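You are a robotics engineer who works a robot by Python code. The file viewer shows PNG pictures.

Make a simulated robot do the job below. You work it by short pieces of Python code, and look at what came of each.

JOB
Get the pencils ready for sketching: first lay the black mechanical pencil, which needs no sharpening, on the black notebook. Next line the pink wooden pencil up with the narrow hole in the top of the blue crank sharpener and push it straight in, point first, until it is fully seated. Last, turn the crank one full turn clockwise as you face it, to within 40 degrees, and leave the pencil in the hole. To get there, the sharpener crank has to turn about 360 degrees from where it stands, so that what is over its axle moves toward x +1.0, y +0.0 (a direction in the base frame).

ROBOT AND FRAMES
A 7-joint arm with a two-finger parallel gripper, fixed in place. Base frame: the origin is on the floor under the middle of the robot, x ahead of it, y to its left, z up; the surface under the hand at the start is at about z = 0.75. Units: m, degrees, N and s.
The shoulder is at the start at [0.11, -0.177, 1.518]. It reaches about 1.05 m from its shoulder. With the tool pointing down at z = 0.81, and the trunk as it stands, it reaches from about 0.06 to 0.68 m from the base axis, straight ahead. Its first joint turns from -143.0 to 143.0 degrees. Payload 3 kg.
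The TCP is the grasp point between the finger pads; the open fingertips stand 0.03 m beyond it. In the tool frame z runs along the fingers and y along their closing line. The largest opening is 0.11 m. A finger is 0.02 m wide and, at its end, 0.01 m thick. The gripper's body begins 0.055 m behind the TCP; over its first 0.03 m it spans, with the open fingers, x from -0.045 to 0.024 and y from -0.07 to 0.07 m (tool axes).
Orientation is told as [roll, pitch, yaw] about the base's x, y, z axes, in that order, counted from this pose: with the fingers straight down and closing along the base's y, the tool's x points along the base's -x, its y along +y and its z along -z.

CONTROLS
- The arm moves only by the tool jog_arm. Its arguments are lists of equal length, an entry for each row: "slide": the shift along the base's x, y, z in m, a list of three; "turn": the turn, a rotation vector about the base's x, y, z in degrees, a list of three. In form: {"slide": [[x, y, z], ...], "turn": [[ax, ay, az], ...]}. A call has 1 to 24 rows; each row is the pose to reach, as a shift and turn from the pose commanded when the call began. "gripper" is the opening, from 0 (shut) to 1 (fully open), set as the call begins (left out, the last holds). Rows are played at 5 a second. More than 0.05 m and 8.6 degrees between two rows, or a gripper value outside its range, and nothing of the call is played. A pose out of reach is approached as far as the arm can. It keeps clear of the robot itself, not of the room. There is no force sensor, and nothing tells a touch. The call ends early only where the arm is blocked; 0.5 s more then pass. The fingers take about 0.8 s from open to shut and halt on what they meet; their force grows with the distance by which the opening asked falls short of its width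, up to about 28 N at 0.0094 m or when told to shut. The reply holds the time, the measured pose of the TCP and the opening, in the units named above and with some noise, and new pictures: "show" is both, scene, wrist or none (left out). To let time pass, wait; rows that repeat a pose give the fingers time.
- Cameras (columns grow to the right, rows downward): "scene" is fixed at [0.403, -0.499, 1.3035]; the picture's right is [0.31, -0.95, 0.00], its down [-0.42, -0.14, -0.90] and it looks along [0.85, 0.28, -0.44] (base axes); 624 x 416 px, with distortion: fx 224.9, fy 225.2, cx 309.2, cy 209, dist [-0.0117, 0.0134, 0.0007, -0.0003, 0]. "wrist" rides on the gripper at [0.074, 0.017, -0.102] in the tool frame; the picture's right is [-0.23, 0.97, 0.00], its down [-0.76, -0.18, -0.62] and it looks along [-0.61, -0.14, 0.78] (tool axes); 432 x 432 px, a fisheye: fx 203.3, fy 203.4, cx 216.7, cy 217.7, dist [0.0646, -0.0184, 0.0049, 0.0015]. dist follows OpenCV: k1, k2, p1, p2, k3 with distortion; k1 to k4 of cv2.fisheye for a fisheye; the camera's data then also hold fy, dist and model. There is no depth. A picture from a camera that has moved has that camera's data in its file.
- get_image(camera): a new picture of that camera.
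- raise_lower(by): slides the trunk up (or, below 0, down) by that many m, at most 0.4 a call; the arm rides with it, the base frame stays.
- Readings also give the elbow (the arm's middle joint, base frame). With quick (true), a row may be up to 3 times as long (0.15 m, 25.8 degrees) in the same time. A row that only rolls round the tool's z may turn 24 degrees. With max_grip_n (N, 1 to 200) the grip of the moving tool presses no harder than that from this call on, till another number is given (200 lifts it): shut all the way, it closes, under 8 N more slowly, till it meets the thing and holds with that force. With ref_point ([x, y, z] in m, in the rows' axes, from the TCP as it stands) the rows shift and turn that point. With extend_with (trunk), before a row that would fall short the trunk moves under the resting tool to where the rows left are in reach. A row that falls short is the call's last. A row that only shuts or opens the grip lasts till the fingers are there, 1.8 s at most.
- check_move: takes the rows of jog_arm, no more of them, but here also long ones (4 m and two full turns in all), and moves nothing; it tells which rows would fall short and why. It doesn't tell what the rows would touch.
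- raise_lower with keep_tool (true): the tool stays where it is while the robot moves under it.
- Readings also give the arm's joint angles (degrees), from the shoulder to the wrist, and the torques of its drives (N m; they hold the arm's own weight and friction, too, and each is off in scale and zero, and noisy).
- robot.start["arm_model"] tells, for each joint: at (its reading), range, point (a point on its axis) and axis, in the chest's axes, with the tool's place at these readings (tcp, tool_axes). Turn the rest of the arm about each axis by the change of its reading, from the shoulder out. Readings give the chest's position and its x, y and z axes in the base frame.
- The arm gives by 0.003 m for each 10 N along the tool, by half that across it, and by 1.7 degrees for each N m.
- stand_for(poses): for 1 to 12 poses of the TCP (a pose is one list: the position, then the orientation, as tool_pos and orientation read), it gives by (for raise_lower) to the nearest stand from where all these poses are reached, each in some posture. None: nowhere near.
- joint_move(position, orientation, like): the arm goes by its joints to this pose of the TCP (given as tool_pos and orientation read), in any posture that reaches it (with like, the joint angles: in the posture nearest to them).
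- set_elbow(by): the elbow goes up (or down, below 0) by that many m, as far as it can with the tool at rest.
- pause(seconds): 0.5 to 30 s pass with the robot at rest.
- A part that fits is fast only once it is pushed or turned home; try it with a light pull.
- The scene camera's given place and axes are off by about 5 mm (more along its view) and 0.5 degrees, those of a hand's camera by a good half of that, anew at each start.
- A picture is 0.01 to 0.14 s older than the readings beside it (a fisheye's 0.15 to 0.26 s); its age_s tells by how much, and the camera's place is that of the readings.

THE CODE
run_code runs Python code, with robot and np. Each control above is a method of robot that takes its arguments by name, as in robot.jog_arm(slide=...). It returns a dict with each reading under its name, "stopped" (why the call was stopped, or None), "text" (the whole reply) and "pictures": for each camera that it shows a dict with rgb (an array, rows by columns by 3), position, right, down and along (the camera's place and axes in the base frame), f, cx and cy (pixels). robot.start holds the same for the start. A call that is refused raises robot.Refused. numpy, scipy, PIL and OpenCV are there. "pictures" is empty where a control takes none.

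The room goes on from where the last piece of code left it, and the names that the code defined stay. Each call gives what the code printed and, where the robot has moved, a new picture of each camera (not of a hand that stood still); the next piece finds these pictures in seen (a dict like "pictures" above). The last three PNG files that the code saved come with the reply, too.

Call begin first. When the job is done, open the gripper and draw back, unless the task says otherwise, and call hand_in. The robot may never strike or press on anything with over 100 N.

Request:
begin()

```text
The code runs in /workdir/runs/start0.
clock: 0.0
tool_pos: [0.7462, -0.1462, 1.1496]
orientation: [0.1, 0.1, 0.0]
grip_width: 0.1102
joint angles: [41.1, 31.6, -29.4, 3.0, 4.2, -34.9, 18.7]
joint torques: [0.24, 14.18, 1.41, 2.73, 0.04, -0.03, 0.02]
elbow: [0.5402, -0.2128, 1.3872]
trunk travel left (down, up): [-0.825, 0.065]
chest position: [0.0034, -0.002, 1.4331]
chest axes: [[1.0, -0.0002, -0.0023], [0.0002, 1.0, 0.0016], [0.0023, -0.0016, 1.0]]
at 0 s; pictures: scene, wrist
```

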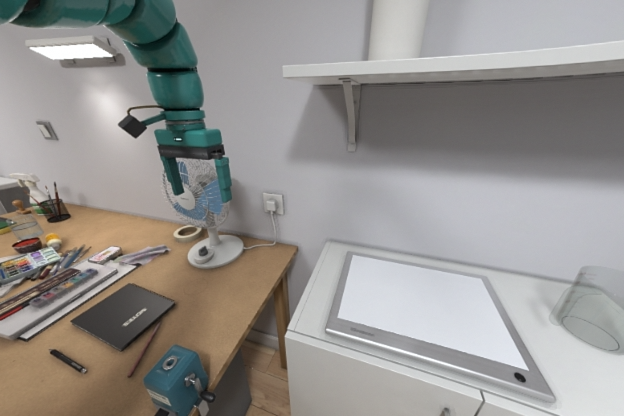

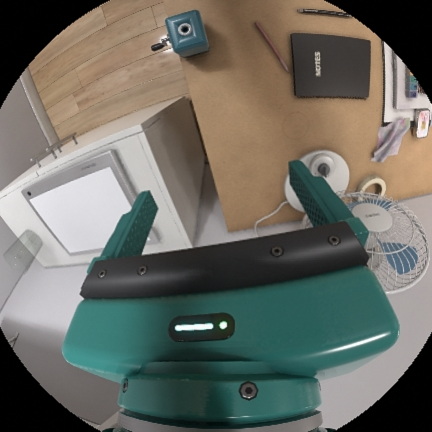

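```python
import cv2, json
from PIL import Image
s=robot.start
for k,v in s.items():
    if k!='pictures': print(k,v)
for c,p in s['pictures'].items():
    print(c,{k:v for k,v in p.items() if k!='rgb'})
def save(p,name,box=None,sc=3):
    im=p['rgb']
    if box: im=im[box[1]:box[3],box[0]:box[2]]
    Image.fromarray(cv2.resize(im,None,fx=sc,fy=sc,interpolation=cv2.INTER_CUBIC)).save(name)
save(s['pictures']['scene'],'a.png',(0,200,320,416),4)
save(s['pictures']['wrist'],'b.png',(130,0,432,160),4)
```

```text
stopped None
text clock: 0.0
tool_pos: [0.7462, -0.1462, 1.1496]
orientation: [0.1, 0.1, 0.0]
grip_width: 0.1102
joint angles: [41.1, 31.6, -29.4, 3.0, 4.2, -34.9, 18.7]
joint torques: [0.24, 14.18, 1.41, 2.73, 0.04, -0.03, 0.02]
elbow: [0.5402, -0.2128, 1.3872]
trunk travel left (down, up): [-0.825, 0.065]
chest position: [0.0034, -0.002, 1.4331]
chest axes: [[1.0, -0.0002, -0.0023], [0.0002, 1.0, 0.0016], [0.0023, -0.0016, 1.0]]
clock 0.0
tool_pos [0.7462, -0.1462, 1.1496]
orientation [0.1, 0.1, 0.0]
grip_width 0.1102
joint angles [41.1, 31.6, -29.4, 3.0, 4.2, -34.9, 18.7]
joint torques [0.24, 14.18, 1.41, 2.73, 0.04, -0.03, 0.02]
elbow [0.5402, -0.2128, 1.3872]
trunk travel left (down, up) [-0.825, 0.065]
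chest position [0.0034, -0.002, 1.4331]
chest axes [[1.0, -0.0002, -0.0023], [0.0002, 1.0, 0.0016], [0.0023, -0.0016, 1.0]]
arm_model {'at': [41.07, 31.6, -29.35, 3.05, 4.2, -34.87, 18.72], 'range': [[-141.0, 141.0], [-24.0, 37.0], [-36.0, 36.0], [-17.0, 37.0], [-164.0, 164.0], [-39.0, 39.0], [-172.0, 172.0]], 'point': [[0.1065, -0.1748, 0.0856], [0.1765, -0.2357, -0.084], [0.289, -0.2914, -0.0734], [0.5344, -0.2114, -0.041], [0.5941, -0.1912, -0.0244], [0.7417, -0.1417, -0.0851], [0.7419, -0.1418, -0.1451]], 'axis': [[0.0023, -0.0016, -1.0], [-1.971, -2.2616, -0.0009], [0.1309, -0.1132, -1.9925], [1.2019, -3.8037, 0.2951], [0.9162, 0.3093, 0.2547], [0.9573, -2.8431, 0.0087], [0.0034, -0.0019, -1.0]], 'slides': [False, False, False, False, False, False, False], 'tcp': [0.7424, -0.1421, -0.2801], 'tool_axes': [[-1.0, 0.0019, -0.0034], [0.0019, 1.0, -0.0019], [0.0034, -0.0019, -1.0]]}
scene {'position': array([ 0.403 , -0.499 ,  1.3035]), 'right': array([ 0.3098, -0.9508,  0.    ]), 'down': array([-0.4191, -0.1365, -0.8976]), 'along': array([ 0.8535,  0.2781, -0.4407]), 'f': 224.9, 'cx': 309.2, 'cy': 209.0, 'fy': 225.2, 'dist': array([-0.0117,  0.0134,  0.0007, -0.0003,  0.    ]), 'model': 'radial', 'age_s': 0.095}
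wrist {'position': array([ 0.6749, -0.1286,  1.2514]), 'right': array([2.281e-01, 9.737e-01, 6.000e-04]), 'down': array([ 0.7623, -0.179 ,  0.6219]), 'along': array([ 0.6056, -0.1414, -0.7831]), 'f': 203.3, 'cx': 216.7, 'cy': 217.7, 'fy': 203.4, 'dist': array([ 0.0646, -0.0184,  0.0049,  0.0015]), 'model': 'fisheye', 'age_s': 0.218}
at 0 s; pictures: a.png, b.png
```

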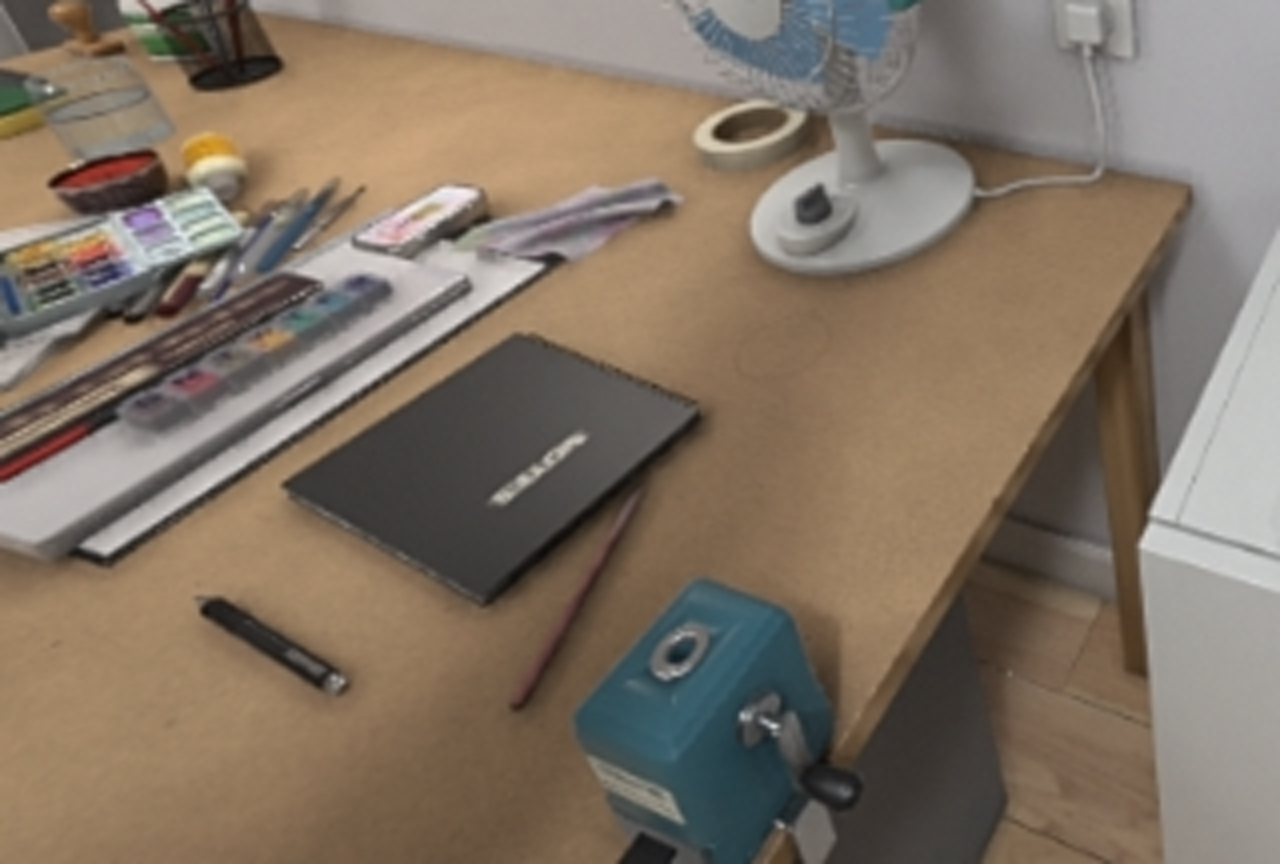

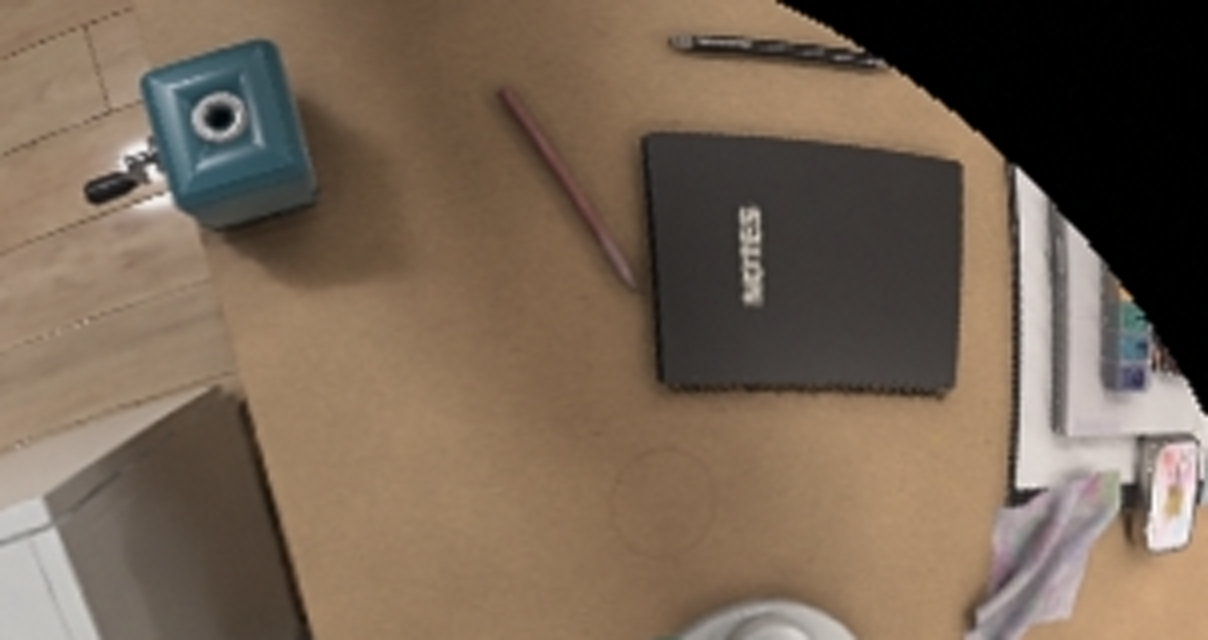

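```python
from scipy.spatial.transform import Rotation as Rot
def Kof(p): return np.array([[p['f'],0,p['cx']],[0,p['fy'],p['cy']],[0,0,1.]])
def Rof(p): return np.array([p['right'],p['down'],p['along']]).T
def ray(p,uv):
    uv=np.array(uv,float).reshape(-1,1,2)
    if p['model']=='fisheye':
        x=(uv[:,0,0]-p['cx'])/p['f']; y=(uv[:,0,1]-p['cy'])/p['fy']
        rd=np.hypot(x,y); th=rd.copy(); k=p['dist']
        for i in range(20):
            f=th*(1+k[0]*th**2+k[1]*th**4+k[2]*th**6+k[3]*th**8)-rd
            df=1+3*k[0]*th**2+5*k[1]*th**4+7*k[2]*th**6+9*k[3]*th**8
            th-=f/df
        s=np.sin(th)/np.maximum(rd,1e-9)
        d=np.c_[x*s,y*s,np.cos(th)]
    else:
        n=cv2.undistortPoints(uv,Kof(p),np.array(p['dist'])).reshape(-1,2)
        d=np.c_[n,np.ones(len(n))]
    d=d@Rof(p).T
    d/=np.linalg.norm(d,axis=1)[:,None]
    return d[0] if len(d)==1 else d
def proj(p,X):
    X=np.array(X,float).reshape(-1,3)
    c=(X-p['position'])@Rof(p)
    if p['model']=='fisheye':
        r=np.hypot(c[:,0],c[:,1]); th=np.arctan2(r,c[:,2]); k=p['dist']
        rd=th*(1+k[0]*th**2+k[1]*th**4+k[2]*th**6+k[3]*th**8)
        s=rd/np.maximum(r,1e-12)
        uv=np.c_[p['cx']+p['f']*c[:,0]*s,p['cy']+p['fy']*c[:,1]*s]
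    else:
        uv=cv2.projectPoints(c,np.zeros(3),np.zeros(3),Kof(p),np.array(p['dist']))[0].reshape(-1,2)
    return uv[0] if len(uv)==1 else uv
def onz(p,uv,z):
    d=ray(p,uv); return p['position']+d*(z-p['position'][2])/d[2]
def tri(obs):
    A=np.zeros((3,3));b=np.zeros(3)
    for p,uv in obs:
        d=ray(p,uv);M=np.eye(3)-np.outer(d,d);A+=M;b+=M@p['position']
    X=np.linalg.solve(A,b)
    return X,[np.round(proj(p,X)-np.array(uv),1) for p,uv in obs]
np.set_printoptions(precision=4,suppress=True,linewidth=150)
S0=s['pictures']['scene'];W0=s['pictures']['wrist']
def ua(u,v): return ((u+.5)/4-.5,(v+.5)/4-.5+200)
def ub(u,v): return ((u+.5)/4-.5+130,(v+.5)/4-.5)
for n,a,b in [('hole',(681,652),(218,117)),('pink end',(517,706),(503,92)),('pink tip',(645,485),(636,291)),('mech end',(341,685),(670,42)),('nb1',(484,598),(645,135)),('nb2',(698,405),(662,385)),('nb3',(523,335),(955,388)),('nb4',(286,486),(962,163)),('knob',(850,790),(90,192))]:
    print(n,tri([(S0,ua(*a)),(W0,ub(*b))]), onz(S0,ua(*a),.755),onz(W0,ub(*b),.755))
print(onz(S0,ua(197,598),.755))
```

```text
hole (array([ 0.5696, -0.161 ,  0.842 ]), [array([ 1.1, -0.5]), array([ 0.4, -1. ])]) [ 0.5993 -0.0957  0.755 ] [ 0.5491 -0.1693  0.755 ]
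pink end (array([ 0.5603, -0.0123,  0.7276]), [array([ 1.3, -0.5]), array([ 0.5, -0.8])]) [ 0.5514 -0.0337  0.755 ] [ 0.5681 -0.0198  0.755 ]
pink tip (array([0.6897, 0.0437, 0.7284]), [array([ 0.4, -0.1]), array([ 0.2, -0.3])]) [0.6758 0.0193 0.755 ] [0.6897 0.0344 0.755 ]
mech end (array([0.5383, 0.0899, 0.733 ]), [array([ 1.9, -0.5]), array([ 0.7, -1. ])]) [0.5313 0.0701 0.755 ] [0.5465 0.0784 0.755 ]
nb1 (array([0.5958, 0.0626, 0.735 ]), [array([ 1. , -0.3]), array([ 0.5, -0.7])]) [0.5878 0.0445 0.755 ] [0.6004 0.0539 0.755 ]
nb2 (array([0.7463, 0.0472, 0.7472]), [array([ 0.6, -0.2]), array([ 0.4, -0.6])]) [0.7402 0.0407 0.755 ] [0.7465 0.0434 0.755 ]
nb3 (array([0.7652, 0.2691, 0.7328]), [array([-0.7,  0.1]), array([-0.5,  0.5])]) [0.7521 0.2374 0.755 ] [0.7601 0.2537 0.755 ]
nb4 (array([0.6114, 0.2814, 0.7332]), [array([-0.1, -0. ]), array([-0.,  0.])]) [0.6035 0.2514 0.755 ] [0.614  0.2643 0.755 ]
knob (array([ 0.5699, -0.2427,  0.7712]), [array([ 0.6, -0.4]), array([ 0.2, -0.5])]) [ 0.5741 -0.2342  0.755 ] [ 0.5673 -0.2473  0.755 ]
[0.5398 0.2087 0.755 ]
at 0 s; pictures: none, as the robot has not moved
```

```python
R0=np.diag([-1.,1,-1])
def Rrpy(o): return Rot.from_euler('xyz',o,degrees=True).as_matrix()@R0
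def rpy(R): return Rot.from_matrix(R@R0).as_euler('xyz',degrees=True)
st={'p':np.array(s['tool_pos']),'R':Rrpy(s['orientation']),'last':s}
def brief(r):
    print('t',r['clock'],'pos',r['tool_pos'],'ori',r['orientation'],'w',r['grip_width'],'q',r['joint angles'],'tq',r['joint torques'],'stopped',r['stopped'])
def rows_to(p,R,step=0.04,ang=7.5,p0=None,Rs=None):
    p0=st['p'] if p0 is None else p0; Rs=st['R'] if Rs is None else Rs
    dp=np.array(p)-p0; rv=Rot.from_matrix(R@Rs.T).as_rotvec(degrees=True)
    n=max(1,int(np.ceil(max(np.linalg.norm(dp)/step,np.linalg.norm(rv)/ang))))
    return [(p0+dp*(i+1)/n,Rot.from_rotvec(rv*(i+1)/n,degrees=True).as_matrix()@Rs) for i in range(n)]
def rel(poses):
    return dict(slide=[(np.array(p)-st['p']).tolist() for p,R in poses],turn=[Rot.from_matrix(R@st['R'].T).as_rotvec(degrees=True).tolist() for p,R in poses])
def play(poses,quiet=False,**kw):
    for i in range(0,len(poses),24):
        ch=poses[i:i+24]
        r=robot.jog_arm(**rel(ch),**kw)
        st['last']=r
        pm=np.array(r['tool_pos']);Rm=Rrpy(r['orientation'])
        st['p'],st['R']=np.array(ch[-1][0],float),ch[-1][1]
        e=np.linalg.norm(pm-st['p']); ea=np.degrees(Rot.from_matrix(Rm@st['R'].T).magnitude())
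        if r['stopped'] or e>0.008 or ea>3:
            print('!!! short',e,ea);print(r['text']); st['p'],st['R']=pm,Rm
            return r
    if not quiet: brief(r)
    return r
def go(p,R=None,step=0.04,ang=7.5,**kw):
    if R is None: R=st['R']
    R=np.array(R,float)
    if R.shape==(3,): R=Rrpy(R)
    return play(rows_to(p,R,step,ang),**kw)
def chk(p,R):
    R=np.array(R,float)
    if R.shape==(3,): R=Rrpy(R)
    r=robot.check_move(**rel([(p,R)])); print(r['text']); return r
def pic(c='wrist'):
    r=robot.get_image(camera=c); return r['pictures'][c]
chk([0.62,-0.05,0.98],[0,0,0])
chk([0.55,0.15,0.78],[0,0,90])
chk([0.55,0.15,0.78],[0,0,-90])
```

```text
would fall short: row 1 (row 1: joint 3, 6 at its end (1 is at the shoulder); short by 0.15 m and 0.0 degrees; another posture of the arm reaches the last pose; with extend_with the robot looks for a place from which the rows are in reach)
every row is in reach
every row is in reach
at 0 s; pictures: scene, wrist
```

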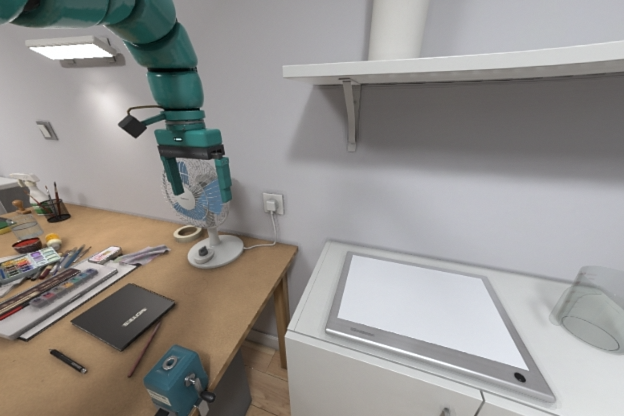

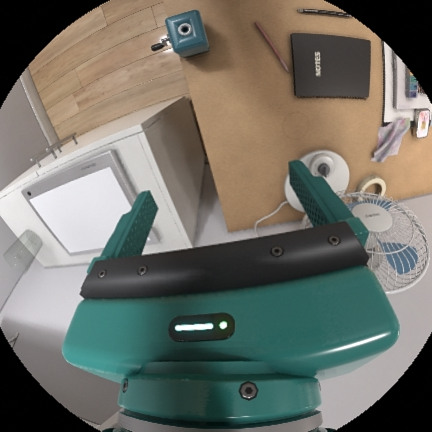

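```python
am=s['arm_model']
AX=np.array(am['axis']);PT=np.array(am['point']);Q0=np.array(am['at']);RG=np.array(am['range'])
def fk(q,r=None,allp=False):
    r=r or st['last']
    C=np.array(r['chest axes']).T; c=np.array(r['chest position'])
    R=np.eye(3);t=np.zeros(3);pts=[]
    for i in range(7):
        pts.append(R@PT[i]+t)
        Ri=Rot.from_rotvec(AX[i]*np.radians(q[i]-Q0[i])).as_matrix()
        t=R@(PT[i]-Ri@PT[i])+t;R=R@Ri
    P=C@(R@np.array(am['tcp'])+t)+c; Rt=C@R@np.array(am['tool_axes']).T
    if allp: return P,Rt,np.array(pts)@C.T+c
    return P,Rt
print(fk(Q0,allp=True))
for p,o in [([0.62,-0.05,0.98],[0,0,45]),([0.62,-0.05,0.98],[0,0,-45]),([0.62,0.05,0.95],[0,0,0]),([0.62,0.1,0.95],[0,0,90]),([0.62,0.1,0.95],[0,0,-90]),([0.65,-0.1,1.0],[0,0,0])]:
    print(p,o);chk(p,o)
print(robot.stand_for(poses=[[0.62,-0.05,0.98,0,0,0],[0.55,0.15,0.76,0,0,90],[0.62,0.02,0.76,0,0,20]])['text'])
```

```text
(array([ 0.7451, -0.1438,  1.1511]), array([[-1.    ,  0.0021,  0.0011],
       [ 0.0021,  1.    , -0.0003],
       [-0.0011, -0.0003, -1.    ]]), array([[ 0.1101, -0.177 ,  1.5182],
       [ 0.1797, -0.2376,  1.3483],
       [ 0.2922, -0.2933,  1.3586],
       [ 0.5377, -0.2134,  1.3905],
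       [ 0.5974, -0.1933,  1.407 ],
       [ 0.7449, -0.1437,  1.3461],
       [ 0.7449, -0.1437,  1.2861]]))
[0.62, -0.05, 0.98] [0, 0, 45]
would fall short: row 1 (row 1: joint 3, 6 at its end (1 is at the shoulder); short by 0.145 m and 29.0 degrees; another posture of the arm reaches the last pose; with extend_with the robot looks for a place from which the rows are in reach)
[0.62, -0.05, 0.98] [0, 0, -45]
would fall short: row 1 (row 1: joint 3, 6 at its end (1 is at the shoulder); short by 0.15 m and 30.0 degrees; another posture of the arm reaches the last pose; with extend_with the robot looks for a place from which the rows are in reach)
[0.62, 0.05, 0.95] [0, 0, 0]
every row is in reach
[0.62, 0.1, 0.95] [0, 0, 90]
every row is in reach
[0.62, 0.1, 0.95] [0, 0, -90]
every row is in reach
[0.65, -0.1, 1.0] [0, 0, 0]
every row is in reach
by: 0.0
at 0 s; pictures: scene, wrist
```

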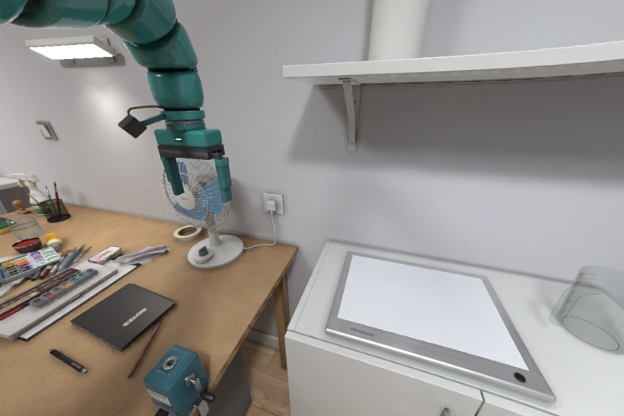

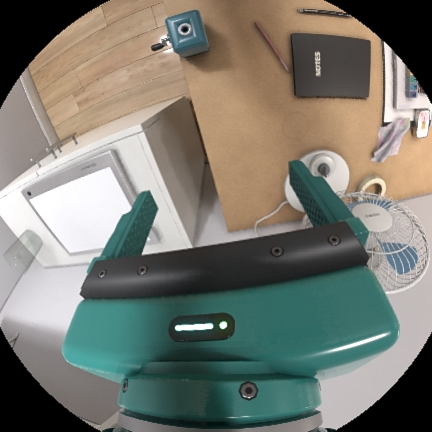

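```python
log=[]
r=go([0.62,0.05,0.95],[0,0,0]); log.append(r)
print(r['text'])
print(fk(r['joint angles']))
W1=pic(); save(W1,'a.png',None,2.5)
```

```text
t 3.6 pos [0.6199, 0.0521, 0.9509] ori [0.1, 0.1, 0.0] w 0.1102 q [14.0, 11.8, -31.6, 14.8, -49.8, -36.0, 14.9] tq [0.05, 13.03, -8.98, 1.73, 0.03, 0.04, 0.04] stopped None
clock: 3.6
tool_pos: [0.6199, 0.0521, 0.9509]
orientation: [0.1, 0.1, 0.0]
grip_width: 0.1102
joint angles: [14.0, 11.8, -31.6, 14.8, -49.8, -36.0, 14.9]
joint torques: [0.05, 13.03, -8.98, 1.73, 0.03, 0.04, 0.04]
elbow: [0.4059, -0.0039, 1.1816]
joints allow a turn about the tool's z of: [150.0, -190.0]
trunk travel left (down, up): [-0.825, 0.065]
chest position: [0.003, -0.0015, 1.4352]
chest axes: [[1.0, 0.0, -0.0017], [0.0, 1.0, 0.0006], [0.0017, -0.0006, 1.0]]
(array([0.6276, 0.0755, 0.9416]), array([[-1.    ,  0.0023,  0.0006],
       [ 0.0023,  1.    ,  0.0011],
       [-0.0006,  0.0011, -1.    ]]))
at 4 s; pictures: scene, wrist, a.png
```

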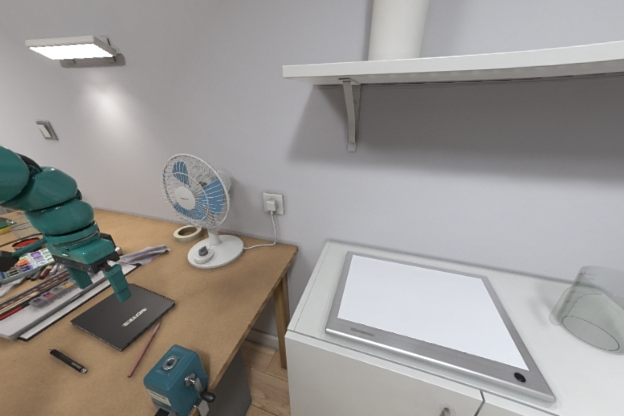

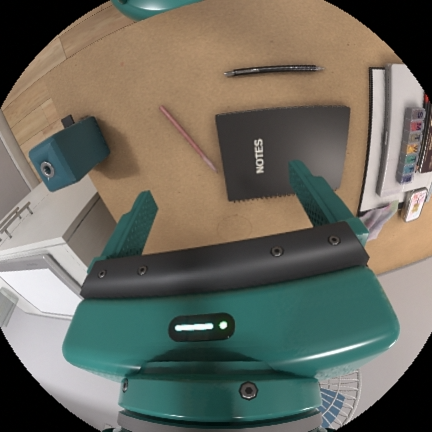

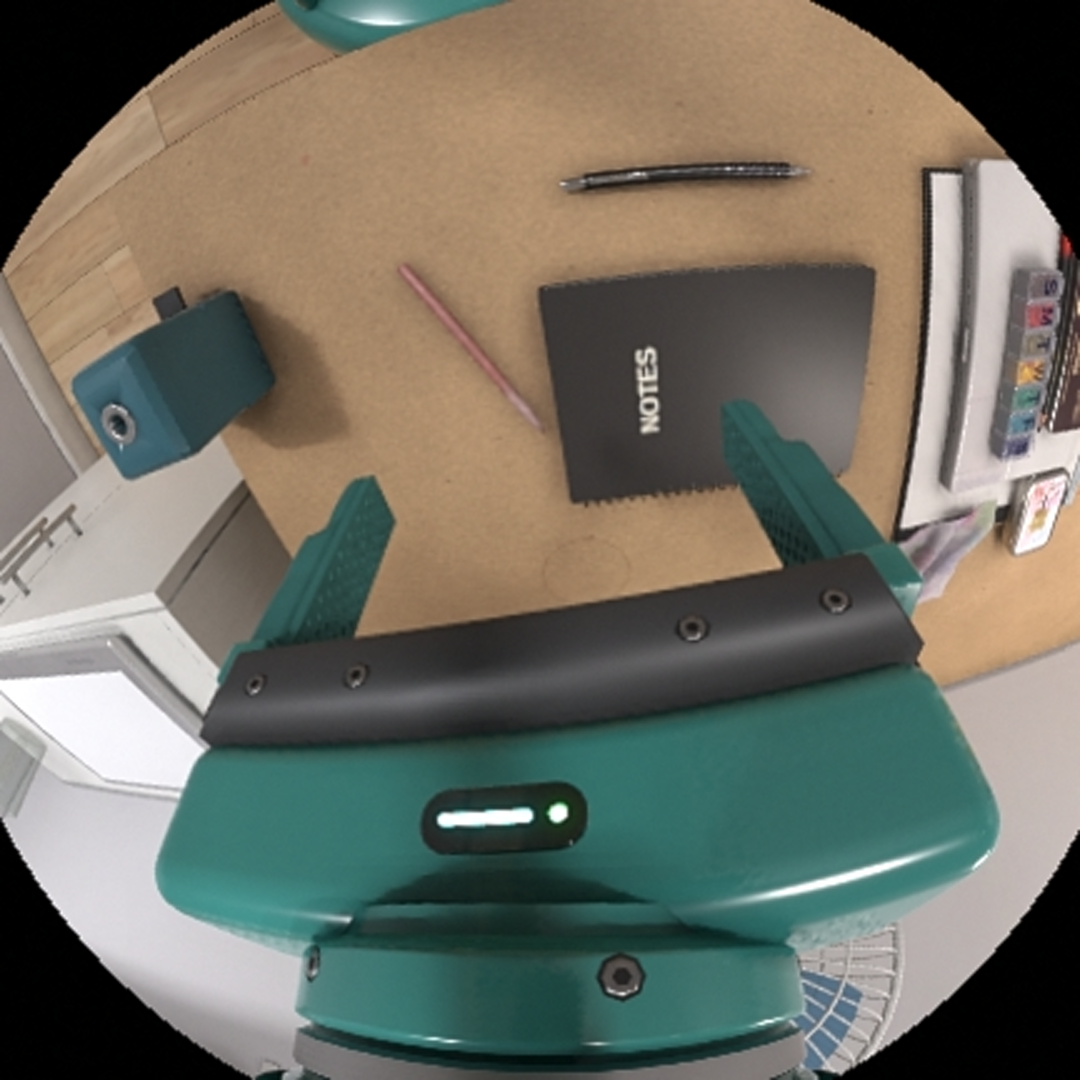

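```python
L=[robot.get_image(camera='wrist') for i in range(8)]
print(L[0].keys())
for l in L: print(l.get('tool_pos'),l.get('orientation'),l['pictures']['wrist']['position'],l['pictures']['wrist']['along'])
def uc(u,v,sc=2.5,o=(0,0)): return ((u+.5)/sc-.5+o[0],(v+.5)/sc-.5+o[1])
for n,a,b,c in [('hole',(681,652),(218,117),(117,425)),('pink end',(517,706),(503,92),(403,267)),('pink tip',(645,485),(636,291),(545,434)),('mech end',(341,685),(670,42),(561,186)),('nb1',(484,598),(645,135),(541,288)),('nb4',(286,486),(962,163),(874,268))]:
    print(n,tri([(W1,uc(*c)),(W0,ub(*b))]),tri([(W1,uc(*c)),(W0,ub(*b)),(S0,ua(*a))]))
```

```text
dict_keys(['stopped', 'text', 'taken', 'pictures'])
None None [0.5474 0.0706 1.0533] [ 0.6052 -0.1418 -0.7833]
None None [0.5474 0.0706 1.0533] [ 0.6052 -0.1418 -0.7833]
None None [0.5474 0.0706 1.0533] [ 0.6052 -0.1418 -0.7833]
None None [0.5474 0.0706 1.0533] [ 0.6052 -0.1418 -0.7833]
None None [0.5474 0.0706 1.0533] [ 0.6052 -0.1418 -0.7833]
None None [0.5474 0.0706 1.0533] [ 0.6052 -0.1418 -0.7833]
None None [0.5474 0.0706 1.0533] [ 0.6052 -0.1418 -0.7833]
None None [0.5474 0.0706 1.0533] [ 0.6052 -0.1418 -0.7833]
hole (array([ 0.5741, -0.1612,  0.8536]), [array([-0., -0.]), array([0., 0.])]) (array([ 0.5712, -0.1632,  0.8484]), [array([ 0.4, -3.2]), array([-1.1, -0.5]), array([ 1.8, -3. ])])
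pink end (array([ 0.5658, -0.0173,  0.7438]), [array([-0.1, -0.1]), array([0.1, 0.1])]) (array([ 0.5624, -0.0171,  0.7355]), [array([ 0.7, -3. ]), array([-0.8, -0.5]), array([ 2.6, -2.8])])
pink tip (array([0.6909, 0.0375, 0.749 ]), [array([-0.8, -0.5]), array([0.5, 0.4])]) (array([0.6905, 0.0384, 0.7384]), [array([-0.3, -3.5]), array([-0.5,  0.2]), array([ 1. , -2.3])])
mech end (array([0.5446, 0.0818, 0.7472]), [array([-0.1, -0.1]), array([0.1, 0.1])]) (array([0.5407, 0.0844, 0.7394]), [array([ 0.9, -3.1]), array([-0.4, -0.7]), array([ 3.6, -2.4])])
nb1 (array([0.5992, 0.0575, 0.7457]), [array([-0.2, -0.2]), array([0.1, 0.1])]) (array([0.5972, 0.0588, 0.7404]), [array([ 0.3, -2.3]), array([-0.2, -0.4]), array([ 1.9, -1.7])])
nb4 (array([0.614 , 0.2631, 0.7561]), [array([0.2, 0.1]), array([-0.1, -0. ])]) (array([0.6132, 0.2747, 0.7393]), [array([ 0.5, -2.7]), array([-0.6,  0.4]), array([ 1.4, -1.4])])
at 4 s; pictures: none, as the robot has not moved
```

```python
views=[(s,W0),(r,W1)]
def ok(p,R):
    R=np.array(R,float)
    if R.shape==(3,): R=Rrpy(R)
    t=robot.check_move(**rel([(p,R)]))['text']
    if 'every row' not in t: print(p,t)
    return 'every row' in t
def snap():
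    r=robot.pause(seconds=0.5); st['last']=r; p=pic(); views.append((r,p)); log.append(r); return p
for p,o in [([0.58,0.10,0.88],[0,0,0]),([0.58,0.12,0.88],[0,0,45]),([0.58,0.12,0.88],[0,0,90]),([0.60,0.02,0.90],[0,0,90]),([0.62,0.02,0.90],[0,0,135])]:
    if ok(p,o):
        go(p,o); snap()
def sheet(ps,name,n=3):
    ims=[p['rgb'] for p in ps]
    while len(ims)%n: ims.append(np.zeros_like(ims[0]))
    Image.fromarray(np.vstack([np.hstack(ims[i:i+n]) for i in range(0,len(ims),n)])).save(name)
sheet([v[1] for v in views[2:]],'a.png')
for r,p in views:
    R=Rrpy(r['orientation']); print(R.T@(p['position']-r['tool_pos']), R.T@p['along'],R.T@p['right'])
```

```text
t 4.7 pos [0.5776, 0.102, 0.8803] ori [0.0, 0.2, 0.0] w 0.1102 q [10.7, 10.3, -30.1, 12.6, -48.6, -32.3, 23.4] tq [-0.05, 13.61, -10.54, 1.29, 0.0, 0.06, 0.02] stopped None
t 7.0 pos [0.58, 0.1207, 0.8798] ori [-0.1, -0.3, 45.1] w 0.1102 q [9.7, 11.5, -29.5, 11.3, -45.4, -31.8, -17.2] tq [-0.25, 12.49, -10.4, 2.56, 0.13, 0.46, 0.05] stopped None
t 9.1 pos [0.5807, 0.1221, 0.881] ori [0.0, 0.0, 90.2] w 0.1102 q [11.0, 11.7, -29.8, 10.6, -45.1, -31.5, -61.3] tq [0.0, 10.74, -10.49, 2.06, 0.09, -0.05, -0.07] stopped None
t 10.6 pos [0.599, 0.0186, 0.9002] ori [0.2, -0.1, 89.9] w 0.1102 q [13.4, 8.6, -30.1, 16.7, -53.1, -34.3, -82.9] tq [0.26, 12.02, -9.2, 1.96, 0.03, 0.09, 0.09] stopped None
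t 12.8 pos [0.6206, 0.0197, 0.9008] ori [0.3, -0.1, 135.3] w 0.1102 q [19.6, 10.4, -30.8, 13.3, -49.9, -33.3, -122.4] tq [0.06, 12.27, -10.57, 1.59, 0.03, 0.01, -0.04] stopped None
[ 0.0715  0.0178 -0.1016] [-0.607  -0.1428  0.7818] [-0.2281  0.9737  0.0007]
[ 0.0727  0.0187 -0.1022] [-0.6066 -0.1432  0.782 ] [-0.2295  0.9733  0.0002]
[ 0.0718  0.0183 -0.1019] [-0.6054 -0.1432  0.783 ] [-0.2301  0.9732  0.0001]
[ 0.0719  0.017  -0.1019] [-0.6077 -0.1426  0.7813] [-0.2274  0.9738  0.0008]
[ 0.0745  0.0161 -0.1023] [-0.6053 -0.1413  0.7834] [-0.2281  0.9736 -0.0007]
[ 0.0722  0.0152 -0.1031] [-0.6082 -0.1427  0.7808] [-0.2276  0.9738  0.0005]
[ 0.0726  0.0152 -0.1029] [-0.6075 -0.1404  0.7819] [-0.2266  0.974  -0.0012]
at 13 s; pictures: scene, wrist, a.png
```

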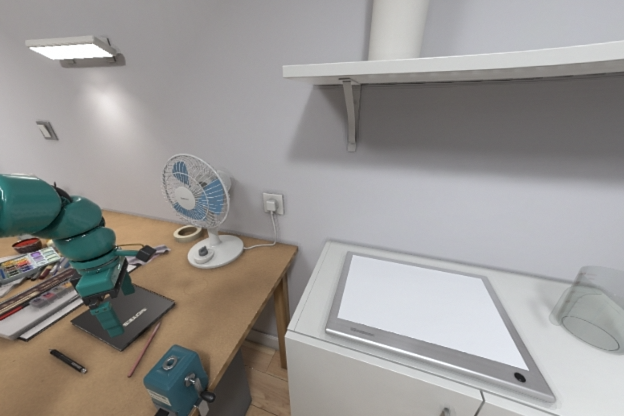

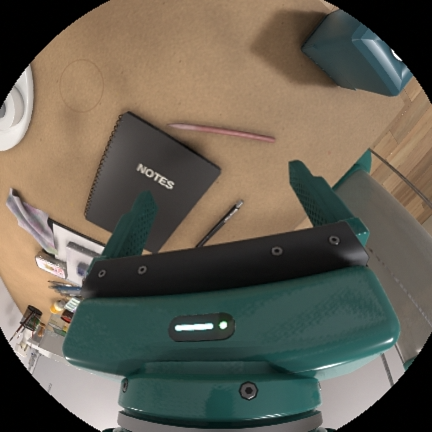

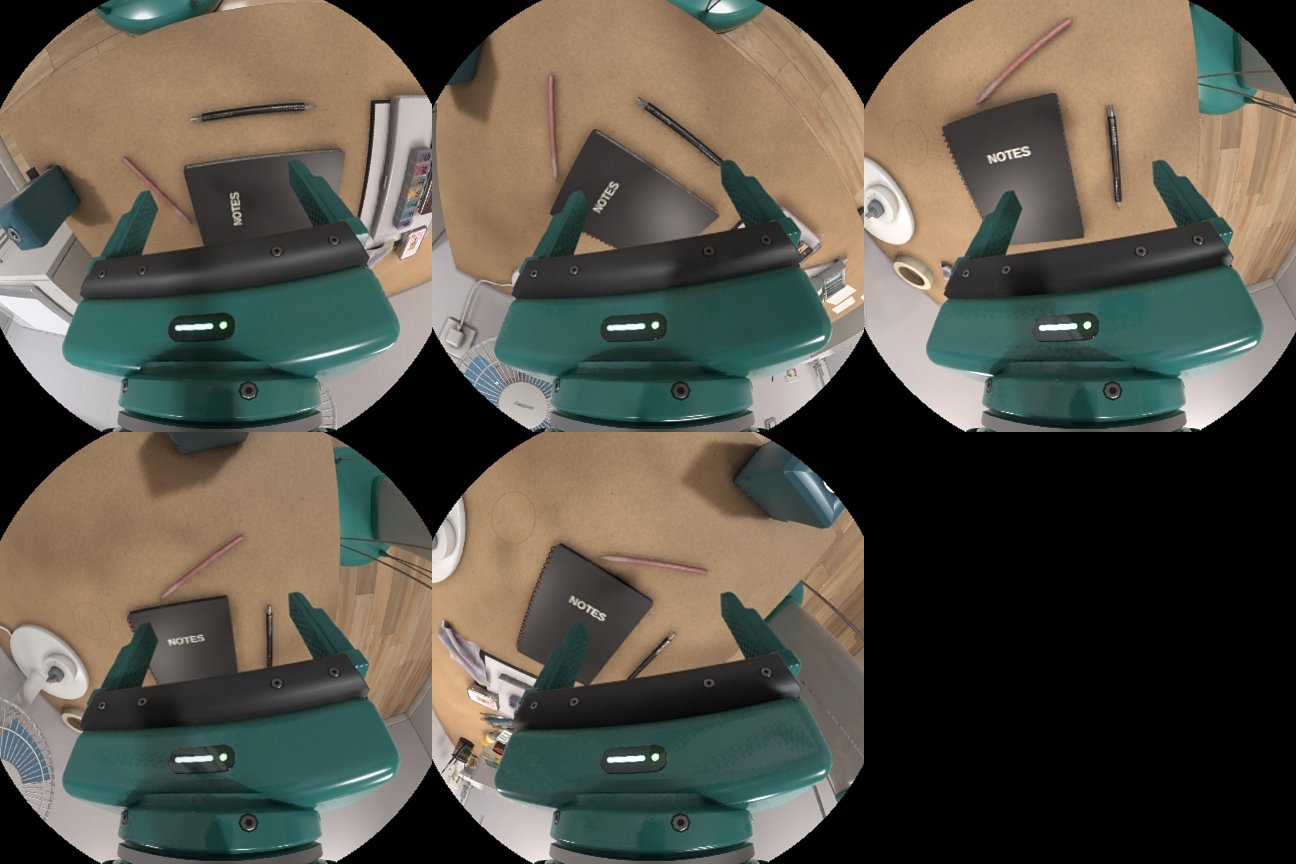

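```python
def ortho(p,z,x0=0.45,x1=0.85,y0=-0.15,y1=0.30,res=0.001):
    # image rows: x decreasing (top = far), cols: y decreasing (left = +y)
    xs=np.arange(x1,x0,-res);ys=np.arange(y1,y0,-res)
    X,Y=np.meshgrid(xs,ys,indexing='ij')
    uv=proj(p,np.c_[X.ravel(),Y.ravel(),np.full(X.size,z)]).reshape(X.shape+(2,)).astype(np.float32)
    return cv2.remap(p['rgb'],uv[...,0],uv[...,1],cv2.INTER_CUBIC)
ims=[ortho(v[1],0.748) for v in views[1:]]
Image.fromarray(np.vstack([np.hstack(ims[:3]),np.hstack(ims[3:6])])).save('a.png')
```

```text
at 13 s; pictures: a.png
```

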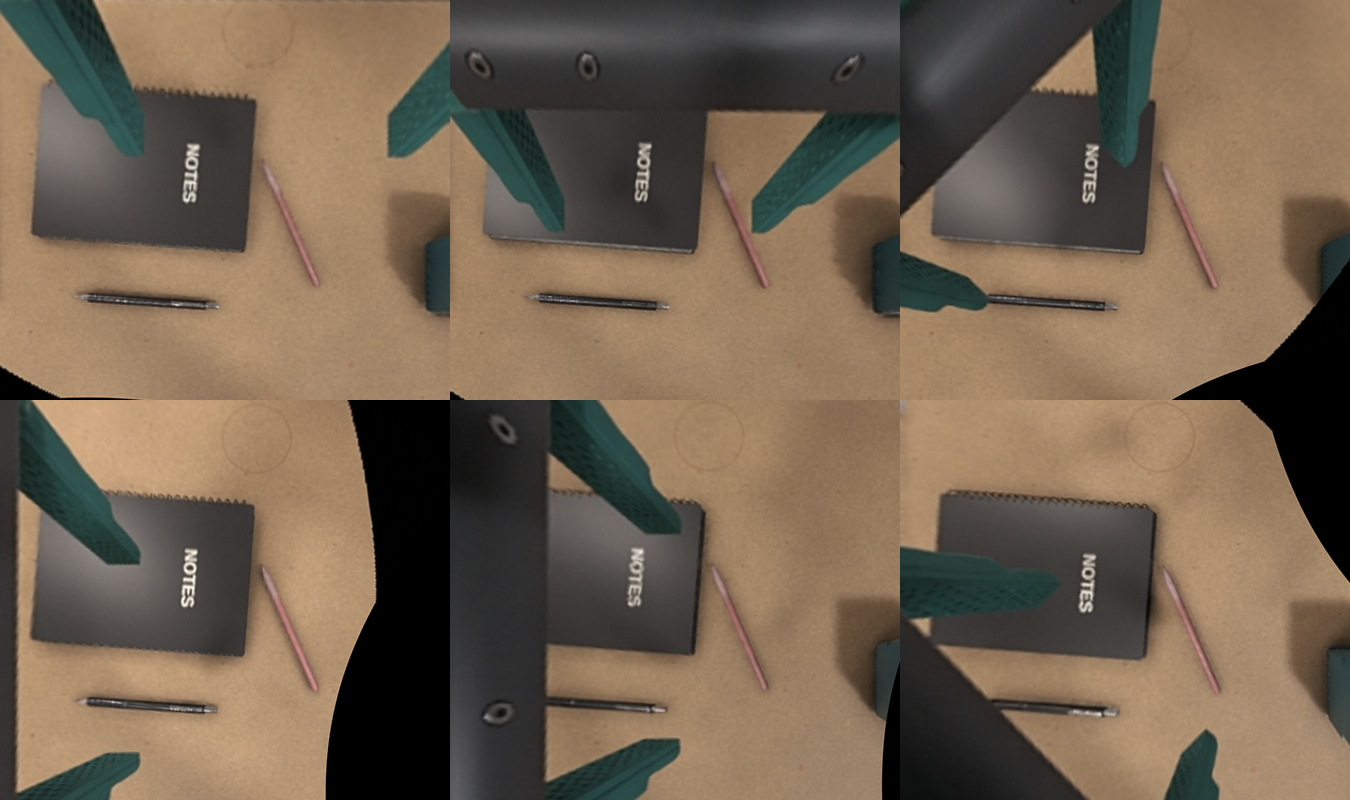

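```python
from scipy.optimize import least_squares
gm=np.ones((432,432),np.uint8)
cv2.fillPoly(gm,[np.array([(0,432),(0,330),(55,330),(78,280),(86,255),(120,208),(140,184),(155,186),(163,208),(150,247),(300,222),(284,180),(284,155),(305,155),(328,174),(372,225),(380,275),(432,300),(432,432)])],0)
yy,xx=np.mgrid[:432,:432]; gm[np.hypot(xx-216.7,yy-217.7)>225]=0
def orthoM(p,z,x0=0.45,x1=0.90,y0=-0.15,y1=0.30,res=0.001):
    xs=np.arange(x1,x0,-res);ys=np.arange(y1,y0,-res)
    X,Y=np.meshgrid(xs,ys,indexing='ij')
    uv=proj(p,np.c_[X.ravel(),Y.ravel(),np.full(X.size,z)]).reshape(X.shape+(2,)).astype(np.float32)
    im=cv2.remap(p['rgb'],uv[...,0],uv[...,1],cv2.INTER_CUBIC)
    m=cv2.remap(gm,uv[...,0],uv[...,1],cv2.INTER_NEAREST)
    g=cv2.cvtColor(im,cv2.COLOR_RGB2GRAY).astype(np.float32)
    hp=cv2.GaussianBlur(g,(0,0),1.0)-cv2.GaussianBlur(g,(0,0),4)
    wood=((im[...,0].astype(int)-im[...,2]>35)&(im[...,1].astype(int)-im[...,2]>18)&(g>90)).astype(np.uint8)
    return hp,m,wood&m
def matches(ps,z,h=20,sr=8,thr=0.55):
    O=[orthoM(p,z) for p in ps]; out=[]
    for i in range(len(ps)):
      for j in range(i+1,len(ps)):
        for a in range(h+sr,450-h-sr,25):
          for b in range(h+sr,450-h-sr,25):
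            if not O[i][2][a-h-3:a+h+4,b-h-3:b+h+4].all() or not O[j][1][a-h-sr:a+h+sr+1,b-h-sr:b+h+sr+1].all(): continue
            c=cv2.matchTemplate(O[j][0][a-h-sr:a+h+sr+1,b-h-sr:b+h+sr+1],O[i][0][a-h:a+h+1,b-h:b+h+1],cv2.TM_CCOEFF_NORMED)
            k=np.unravel_index(c.argmax(),c.shape)
            if c.max()<thr or min(k)==0 or max(k)==2*sr: continue
            f=lambda l,m,r_:0.5*(l-r_)/(l-2*m+r_)
            da=k[0]-sr+f(c[k[0]-1,k[1]],c[k],c[k[0]+1,k[1]]);db=k[1]-sr+f(c[k[0],k[1]-1],c[k],c[k[0],k[1]+1])
            out.append((i,j,proj(ps[i],[0.9-a*.001,0.3-b*.001,z]),proj(ps[j],[0.9-(a+da)*.001,0.3-(b+db)*.001,z]),c.max(),da,db))
    return out
ps=[v[1] for v in views]
M=matches(ps,0.748)
import collections
print(len(M),collections.Counter((m[0],m[1]) for m in M))
for k in sorted(set((m[0],m[1]) for m in M)):
    d=np.array([m[5:] for m in M if (m[0],m[1])==k]);print(k,np.median(d,0),d.std(0))
```

```text
412 Counter({(3, 5): 48, (1, 5): 37, (1, 3): 32, (5, 6): 30, (4, 6): 29, (1, 6): 28, (1, 2): 27, (0, 5): 23, (3, 6): 21, (4, 5): 19, (0, 1): 18, (1, 4): 17, (2, 3): 17, (0, 3): 15, (2, 5): 15, (3, 4): 12, (2, 4): 10, (2, 6): 8, (0, 6): 4, (0, 2): 1, (0, 4): 1})
(0, 1) [ 2.3072 -2.8865] [0.3098 0.494 ]
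(0, 2) [ 2.9314 -4.4944] [0. 0.]
(0, 3) [ 6.5823 -5.98  ] [0.9861 0.7584]
(0, 4) [ 5.129 -4.174] [0. 0.]
(0, 5) [ 6.427  -3.3292] [0.7321 0.7565]
(0, 6) [ 7.3076 -2.0544] [0.2071 0.1113]
(1, 2) [ 1.2338 -1.3465] [0.2982 1.1825]
(1, 3) [ 2.9403 -2.5156] [1.579  0.9035]
(1, 4) [ 3.8466 -0.8041] [1.6057 0.5844]
(1, 5) [ 3.2318 -0.1109] [0.8439 0.3458]
(1, 6) [5.1937 1.6081] [0.5403 0.3487]
(2, 3) [ 0.3134 -0.619 ] [0.0997 0.1695]
(2, 4) [2.438 0.285] [0.1584 0.0842]
(2, 5) [1.6853 1.8527] [0.3441 0.4368]
(2, 6) [3.4275 3.9359] [0.4257 0.8169]
(3, 4) [2.0957 0.8709] [0.2207 0.2326]
(3, 5) [-0.2962  2.9821] [0.5547 0.4334]
(3, 6) [1.465  4.1565] [0.6817 0.4305]
(4, 5) [-1.9911  2.2646] [0.6929 0.6468]
(4, 6) [-1.1565  2.7073] [0.7896 0.4593]
(5, 6) [1.409  1.3891] [0.2779 0.4245]
at 13 s; pictures: none, as the robot has not moved
```

```python
def adj(p,he,dv=None):
    q=dict(p);Rc=Rof(p)
    pos=p['position']+Rc@he[:3];Rn=Rc@Rot.from_rotvec(he[3:6]).as_matrix()
    if dv is not None:
        pos=pos+dv[:3];Rn=Rot.from_rotvec(dv[3:]).as_matrix()@Rn
    q['position']=pos;q['right'],q['down'],q['along']=Rn.T
    return q
def onzv(p,uv,z):
    d=ray(p,uv).reshape(-1,3); return p['position']+d*((z-p['position'][2])/d[:,2])[:,None]
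def fit(ps,M,sp=0.0005,sa=0.001):
    G={}
    for m in M: G.setdefault((m[0],m[1]),[]).append(m)
    G={k:(np.array([m[2] for m in v]),np.array([m[3] for m in v])) for k,v in G.items()}
    n=len(ps)
    def res(x):
        qs=[adj(ps[i],x[:6],x[7+6*i:13+6*i]) for i in range(n)]
        o=[((onzv(qs[i],a,x[6])-onzv(qs[j],b,x[6]))[:,:2]/0.0003).ravel() for (i,j),(a,b) in G.items()]
        o.append(x[:3]/0.003);o.append(x[3:6]/0.006)
        dv=x[7:].reshape(-1,6);o.append((dv[:,:3]/sp).ravel());o.append((dv[:,3:]/sa).ravel())
        return np.concatenate(o)
    x0=np.zeros(7+6*n);x0[6]=0.748
    so=least_squares(res,x0,loss='soft_l1',x_scale=0.001)
    cov=np.linalg.inv(so.jac.T@so.jac)
    print('he',so.x[:3]*1000,np.degrees(so.x[3:6]),'z',so.x[6],'sd',np.sqrt(np.diag(cov))[:7]*1000,'rms',np.sqrt(np.mean(so.fun**2)))
    dv=so.x[7:].reshape(-1,6);print(np.c_[dv[:,:3]*1000,np.degrees(dv[:,3:])])
    return so.x
x=fit(ps,M)
x2=fit(ps,M,1e-5,1e-5)
```

```text
he [-0.3907 -2.4467 -1.8368] [ 0.037  -0.1859 -0.0455] z 0.741760654478665 sd [0.3761 2.5257 3.1436 0.8042 1.844  2.0213 4.0805] rms 0.4667247701373484
[[-0.0476  0.16   -0.1066  0.0037  0.0253 -0.0817]
 [ 0.3616 -0.885  -0.4585  0.0413  0.1178  0.0094]
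 [-0.095  -0.0908  0.6412 -0.0289 -0.0021  0.0522]
 [-0.3588  0.3197  1.0993  0.0187  0.0846  0.0257]
 [ 0.1561  0.5809  0.4427  0.0588 -0.0179 -0.0791]
 [-0.9214 -0.3434 -0.4132  0.002  -0.0916  0.1126]
 [ 0.8401  0.0071 -0.7755  0.0373  0.0496 -0.0367]]
he [  0.599   22.3104 -32.7124] [ 0.1154 -0.4728  0.0292] z 0.7811473979770471 sd [ 0.1186 17.447  21.9106  0.3441  0.4371  0.267  27.9945] rms 5.11960858586182
[[ 0.0018  0.008   0.0029  0.0002 -0.0001 -0.    ]
 [-0.0859 -0.2174 -0.0151 -0.0001  0.0003 -0.0001]
 [ 0.0485 -0.0085  0.0051 -0.0001 -0.0001  0.    ]
 [-0.0122  0.4777  0.0069  0.0001  0.      0.0001]
 [ 0.236   0.9576  0.229   0.0002 -0.0004  0.    ]
 [-0.9244 -0.0096 -0.006  -0.0001  0.0002  0.0001]
 [ 0.0076 -0.003  -0.0318 -0.0001 -0.     -0.0001]]
at 13 s; pictures: none, as the robot has not moved
```

```python
def Rtool(yaw,tilt):
    # yaw: base-frame heading of the camera side (tool +x when upright); tilt: tool z leans toward that heading
    u=np.array([np.cos(np.radians(yaw)),np.sin(np.radians(yaw)),0]);dn=np.array([0,0,-1.]);a=np.radians(tilt)
    z=dn*np.cos(a)+u*np.sin(a); x=u*np.cos(a)-dn*np.sin(a)
    return np.array([x,np.cross(z,x),z]).T
print(rpy(Rtool(180,0)),rpy(Rtool(23,25)))
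for a in (0,15,25,35):
    print('grasp',a);chk([0.58,-0.01,0.775],Rtool(23,a))
for yaw in (180,150,120,90):
    for t in (-55,-65,-90):
        print('ins',yaw,t,robot.stand_for(poses=[[0.56,-0.16,0.97]+list(rpy(Rtool(yaw,t))),[0.56,-0.16,0.90]+list(rpy(Rtool(yaw,t)))])['text'])
```

```text
[ 0.  0. -0.] [   0.   25. -157.]
grasp 0
every row is in reach
grasp 15
every row is in reach
grasp 25
every row is in reach
grasp 35
every row is in reach
ins 180 -55 by: 0.0
ins 180 -65 by: 0.0
solution.py:74: UserWarning: Gimbal lock detected. Setting third angle to zero since it is not possible to uniquely determine all angles.
ins 180 -90 by: 0.0
ins 150 -55 by: 0.0
ins 150 -65 by: 0.0
ins 150 -90 by: 0.0
ins 120 -55 by: 0.0
ins 120 -65 by: 0.0
ins 120 -90 by: -0.1
ins 90 -55 by: -0.1
ins 90 -65 by: -0.1
ins 90 -90 by: -0.2
at 13 s; pictures: scene, wrist
```

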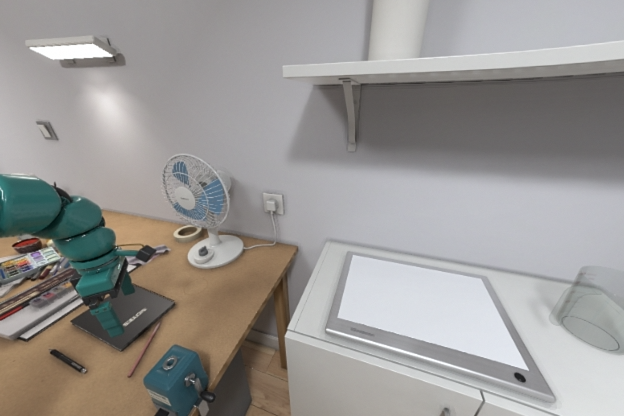

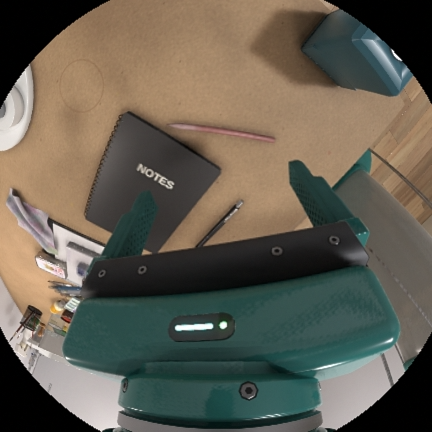

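```python
n0=len(views)
for p,R in [([0.60,0.06,0.88],Rtool(290,30)),([0.60,0.12,0.88],Rtool(260,-35)),([0.62,0.05,0.87],Rtool(200,-40)),([0.62,0.0,0.90],Rtool(180,-60))]:
    if ok(p,R):
        go(p,R); snap()
sheet([v[1] for v in views[n0:]],'a.png',2)
```

```text
t 15.1 pos [0.6001, 0.062, 0.8822] ori [0.0, 29.8, 110.0] w 0.1102 q [-4.2, 14.1, -23.8, 8.9, -61.2, -33.2, -71.1] tq [0.71, 15.12, -7.68, 2.32, -0.87, -0.17, -0.08] stopped None
t 18.0 pos [0.5986, 0.1225, 0.8804] ori [0.1, -35.1, 79.8] w 0.1102 q [21.4, 5.0, -29.8, 16.6, -21.9, -28.9, -81.2] tq [0.39, 11.44, -11.35, 1.63, 1.18, 0.06, -0.01] stopped None
t 21.3 pos [0.6194, 0.0526, 0.8681] ori [-0.1, -40.0, 20.1] w 0.1102 q [6.5, 0.0, -29.5, 21.9, -39.6, -17.7, -31.2] tq [0.38, 10.2, -8.61, 2.14, 0.52, 0.6, -0.01] stopped None
t 23.1 pos [0.6201, 0.0012, 0.9012] ori [0.0, -60.1, -0.1] w 0.1102 q [5.8, -3.5, -30.5, 22.4, -47.5, -6.6, -15.5] tq [-0.15, 8.21, -8.2, 0.94, 0.16, 1.07, -0.01] stopped None
at 24 s; pictures: scene, wrist, a.png
```

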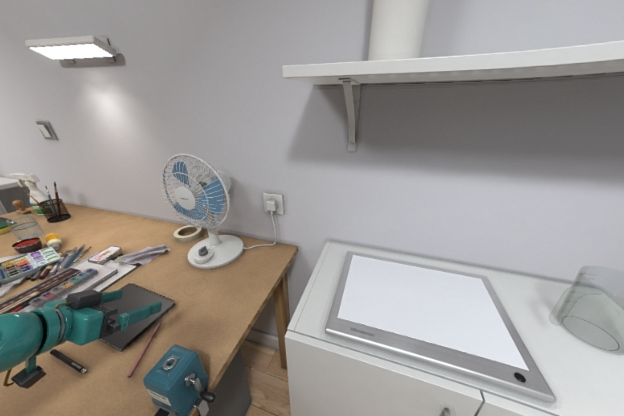

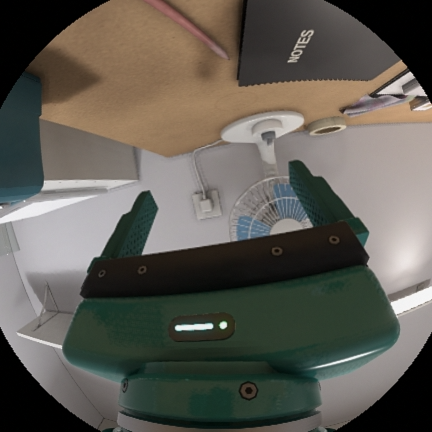

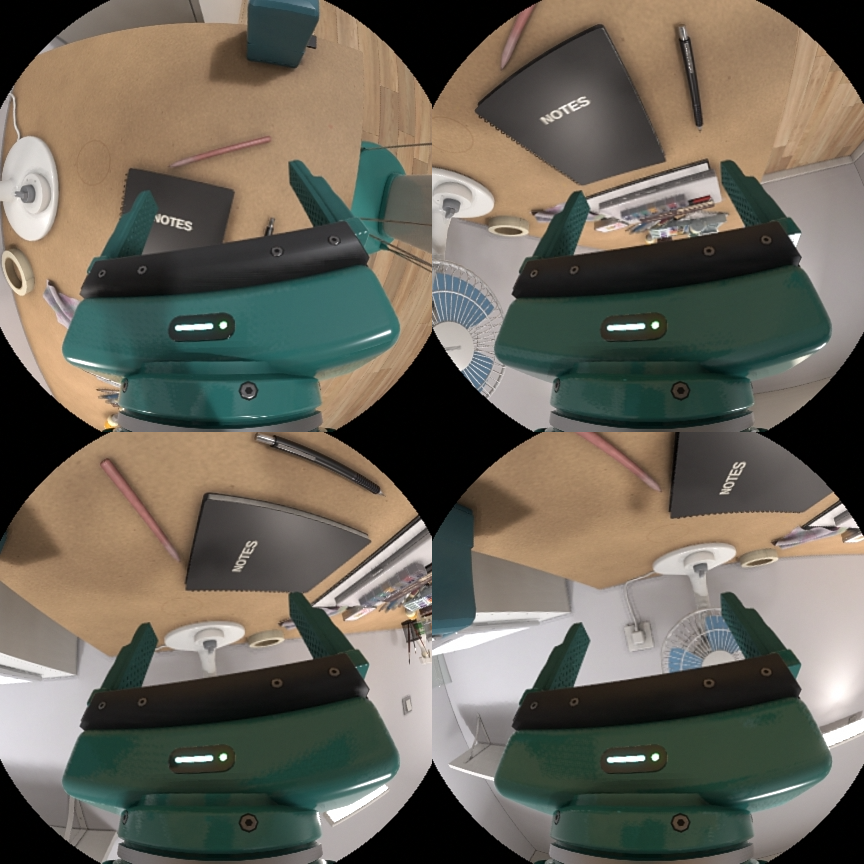

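```python
ps=[v[1] for v in views]
M=matches(ps,0.744,sr=9)
print(len(M),collections.Counter(m[1] for m in M))
x=fit(ps,M,0.0007,0.0012)
HE=x[:6].copy();ZT=x[6]
qs=[adj(ps[i],x[:6],x[7+6*i:13+6*i]) for i in range(len(ps))]
ims=[ortho(qs[i],ZT+0.004,0.5,0.8,-0.1,0.3,0.0006) for i in (2,4,8,9)]
Image.fromarray(np.vstack([np.hstack(ims[:2]),np.hstack(ims[2:])])).save('a.png');print(ims[0].shape)
```

```text
936 Counter({7: 279, 5: 170, 6: 162, 3: 85, 4: 69, 8: 63, 2: 31, 9: 31, 10: 28, 1: 18})
he [-0.4494  2.934  -8.7817] [ 0.0292 -0.1745 -0.1215] z 0.7508876632401672 sd [0.3854 0.5407 0.6584 0.6674 1.038  1.1875 0.8035] rms 0.5356554929713313
[[-0.1503  2.4396 -0.1429 -0.2138 -0.0298 -0.1242]
 [ 0.6221 -1.1221 -0.4311  0.0308  0.1257  0.0305]
 [ 0.0396 -0.5486  0.6877 -0.0296 -0.0056  0.0756]
 [-0.3117 -0.0045  1.1303  0.0134  0.084   0.0507]
 [ 0.0454  0.4815  0.516  -0.0072 -0.0086 -0.0384]
 [-0.7902 -0.3611 -0.2617 -0.0502 -0.069   0.1369]
 [ 0.7396 -0.0042 -0.6733 -0.0285  0.0472  0.0144]
 [-0.0691 -0.1389 -0.5515 -0.0842  0.0302 -0.0381]
 [ 0.9518  0.0753  0.0498  0.0058 -0.0546 -0.0264]
 [-0.4325  0.8336  0.1841  0.0968 -0.05   -0.0592]
 [-0.2432 -0.1962 -0.0583  0.0497 -0.1437 -0.0074]]
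(501, 667, 3)
at 24 s; pictures: a.png
```

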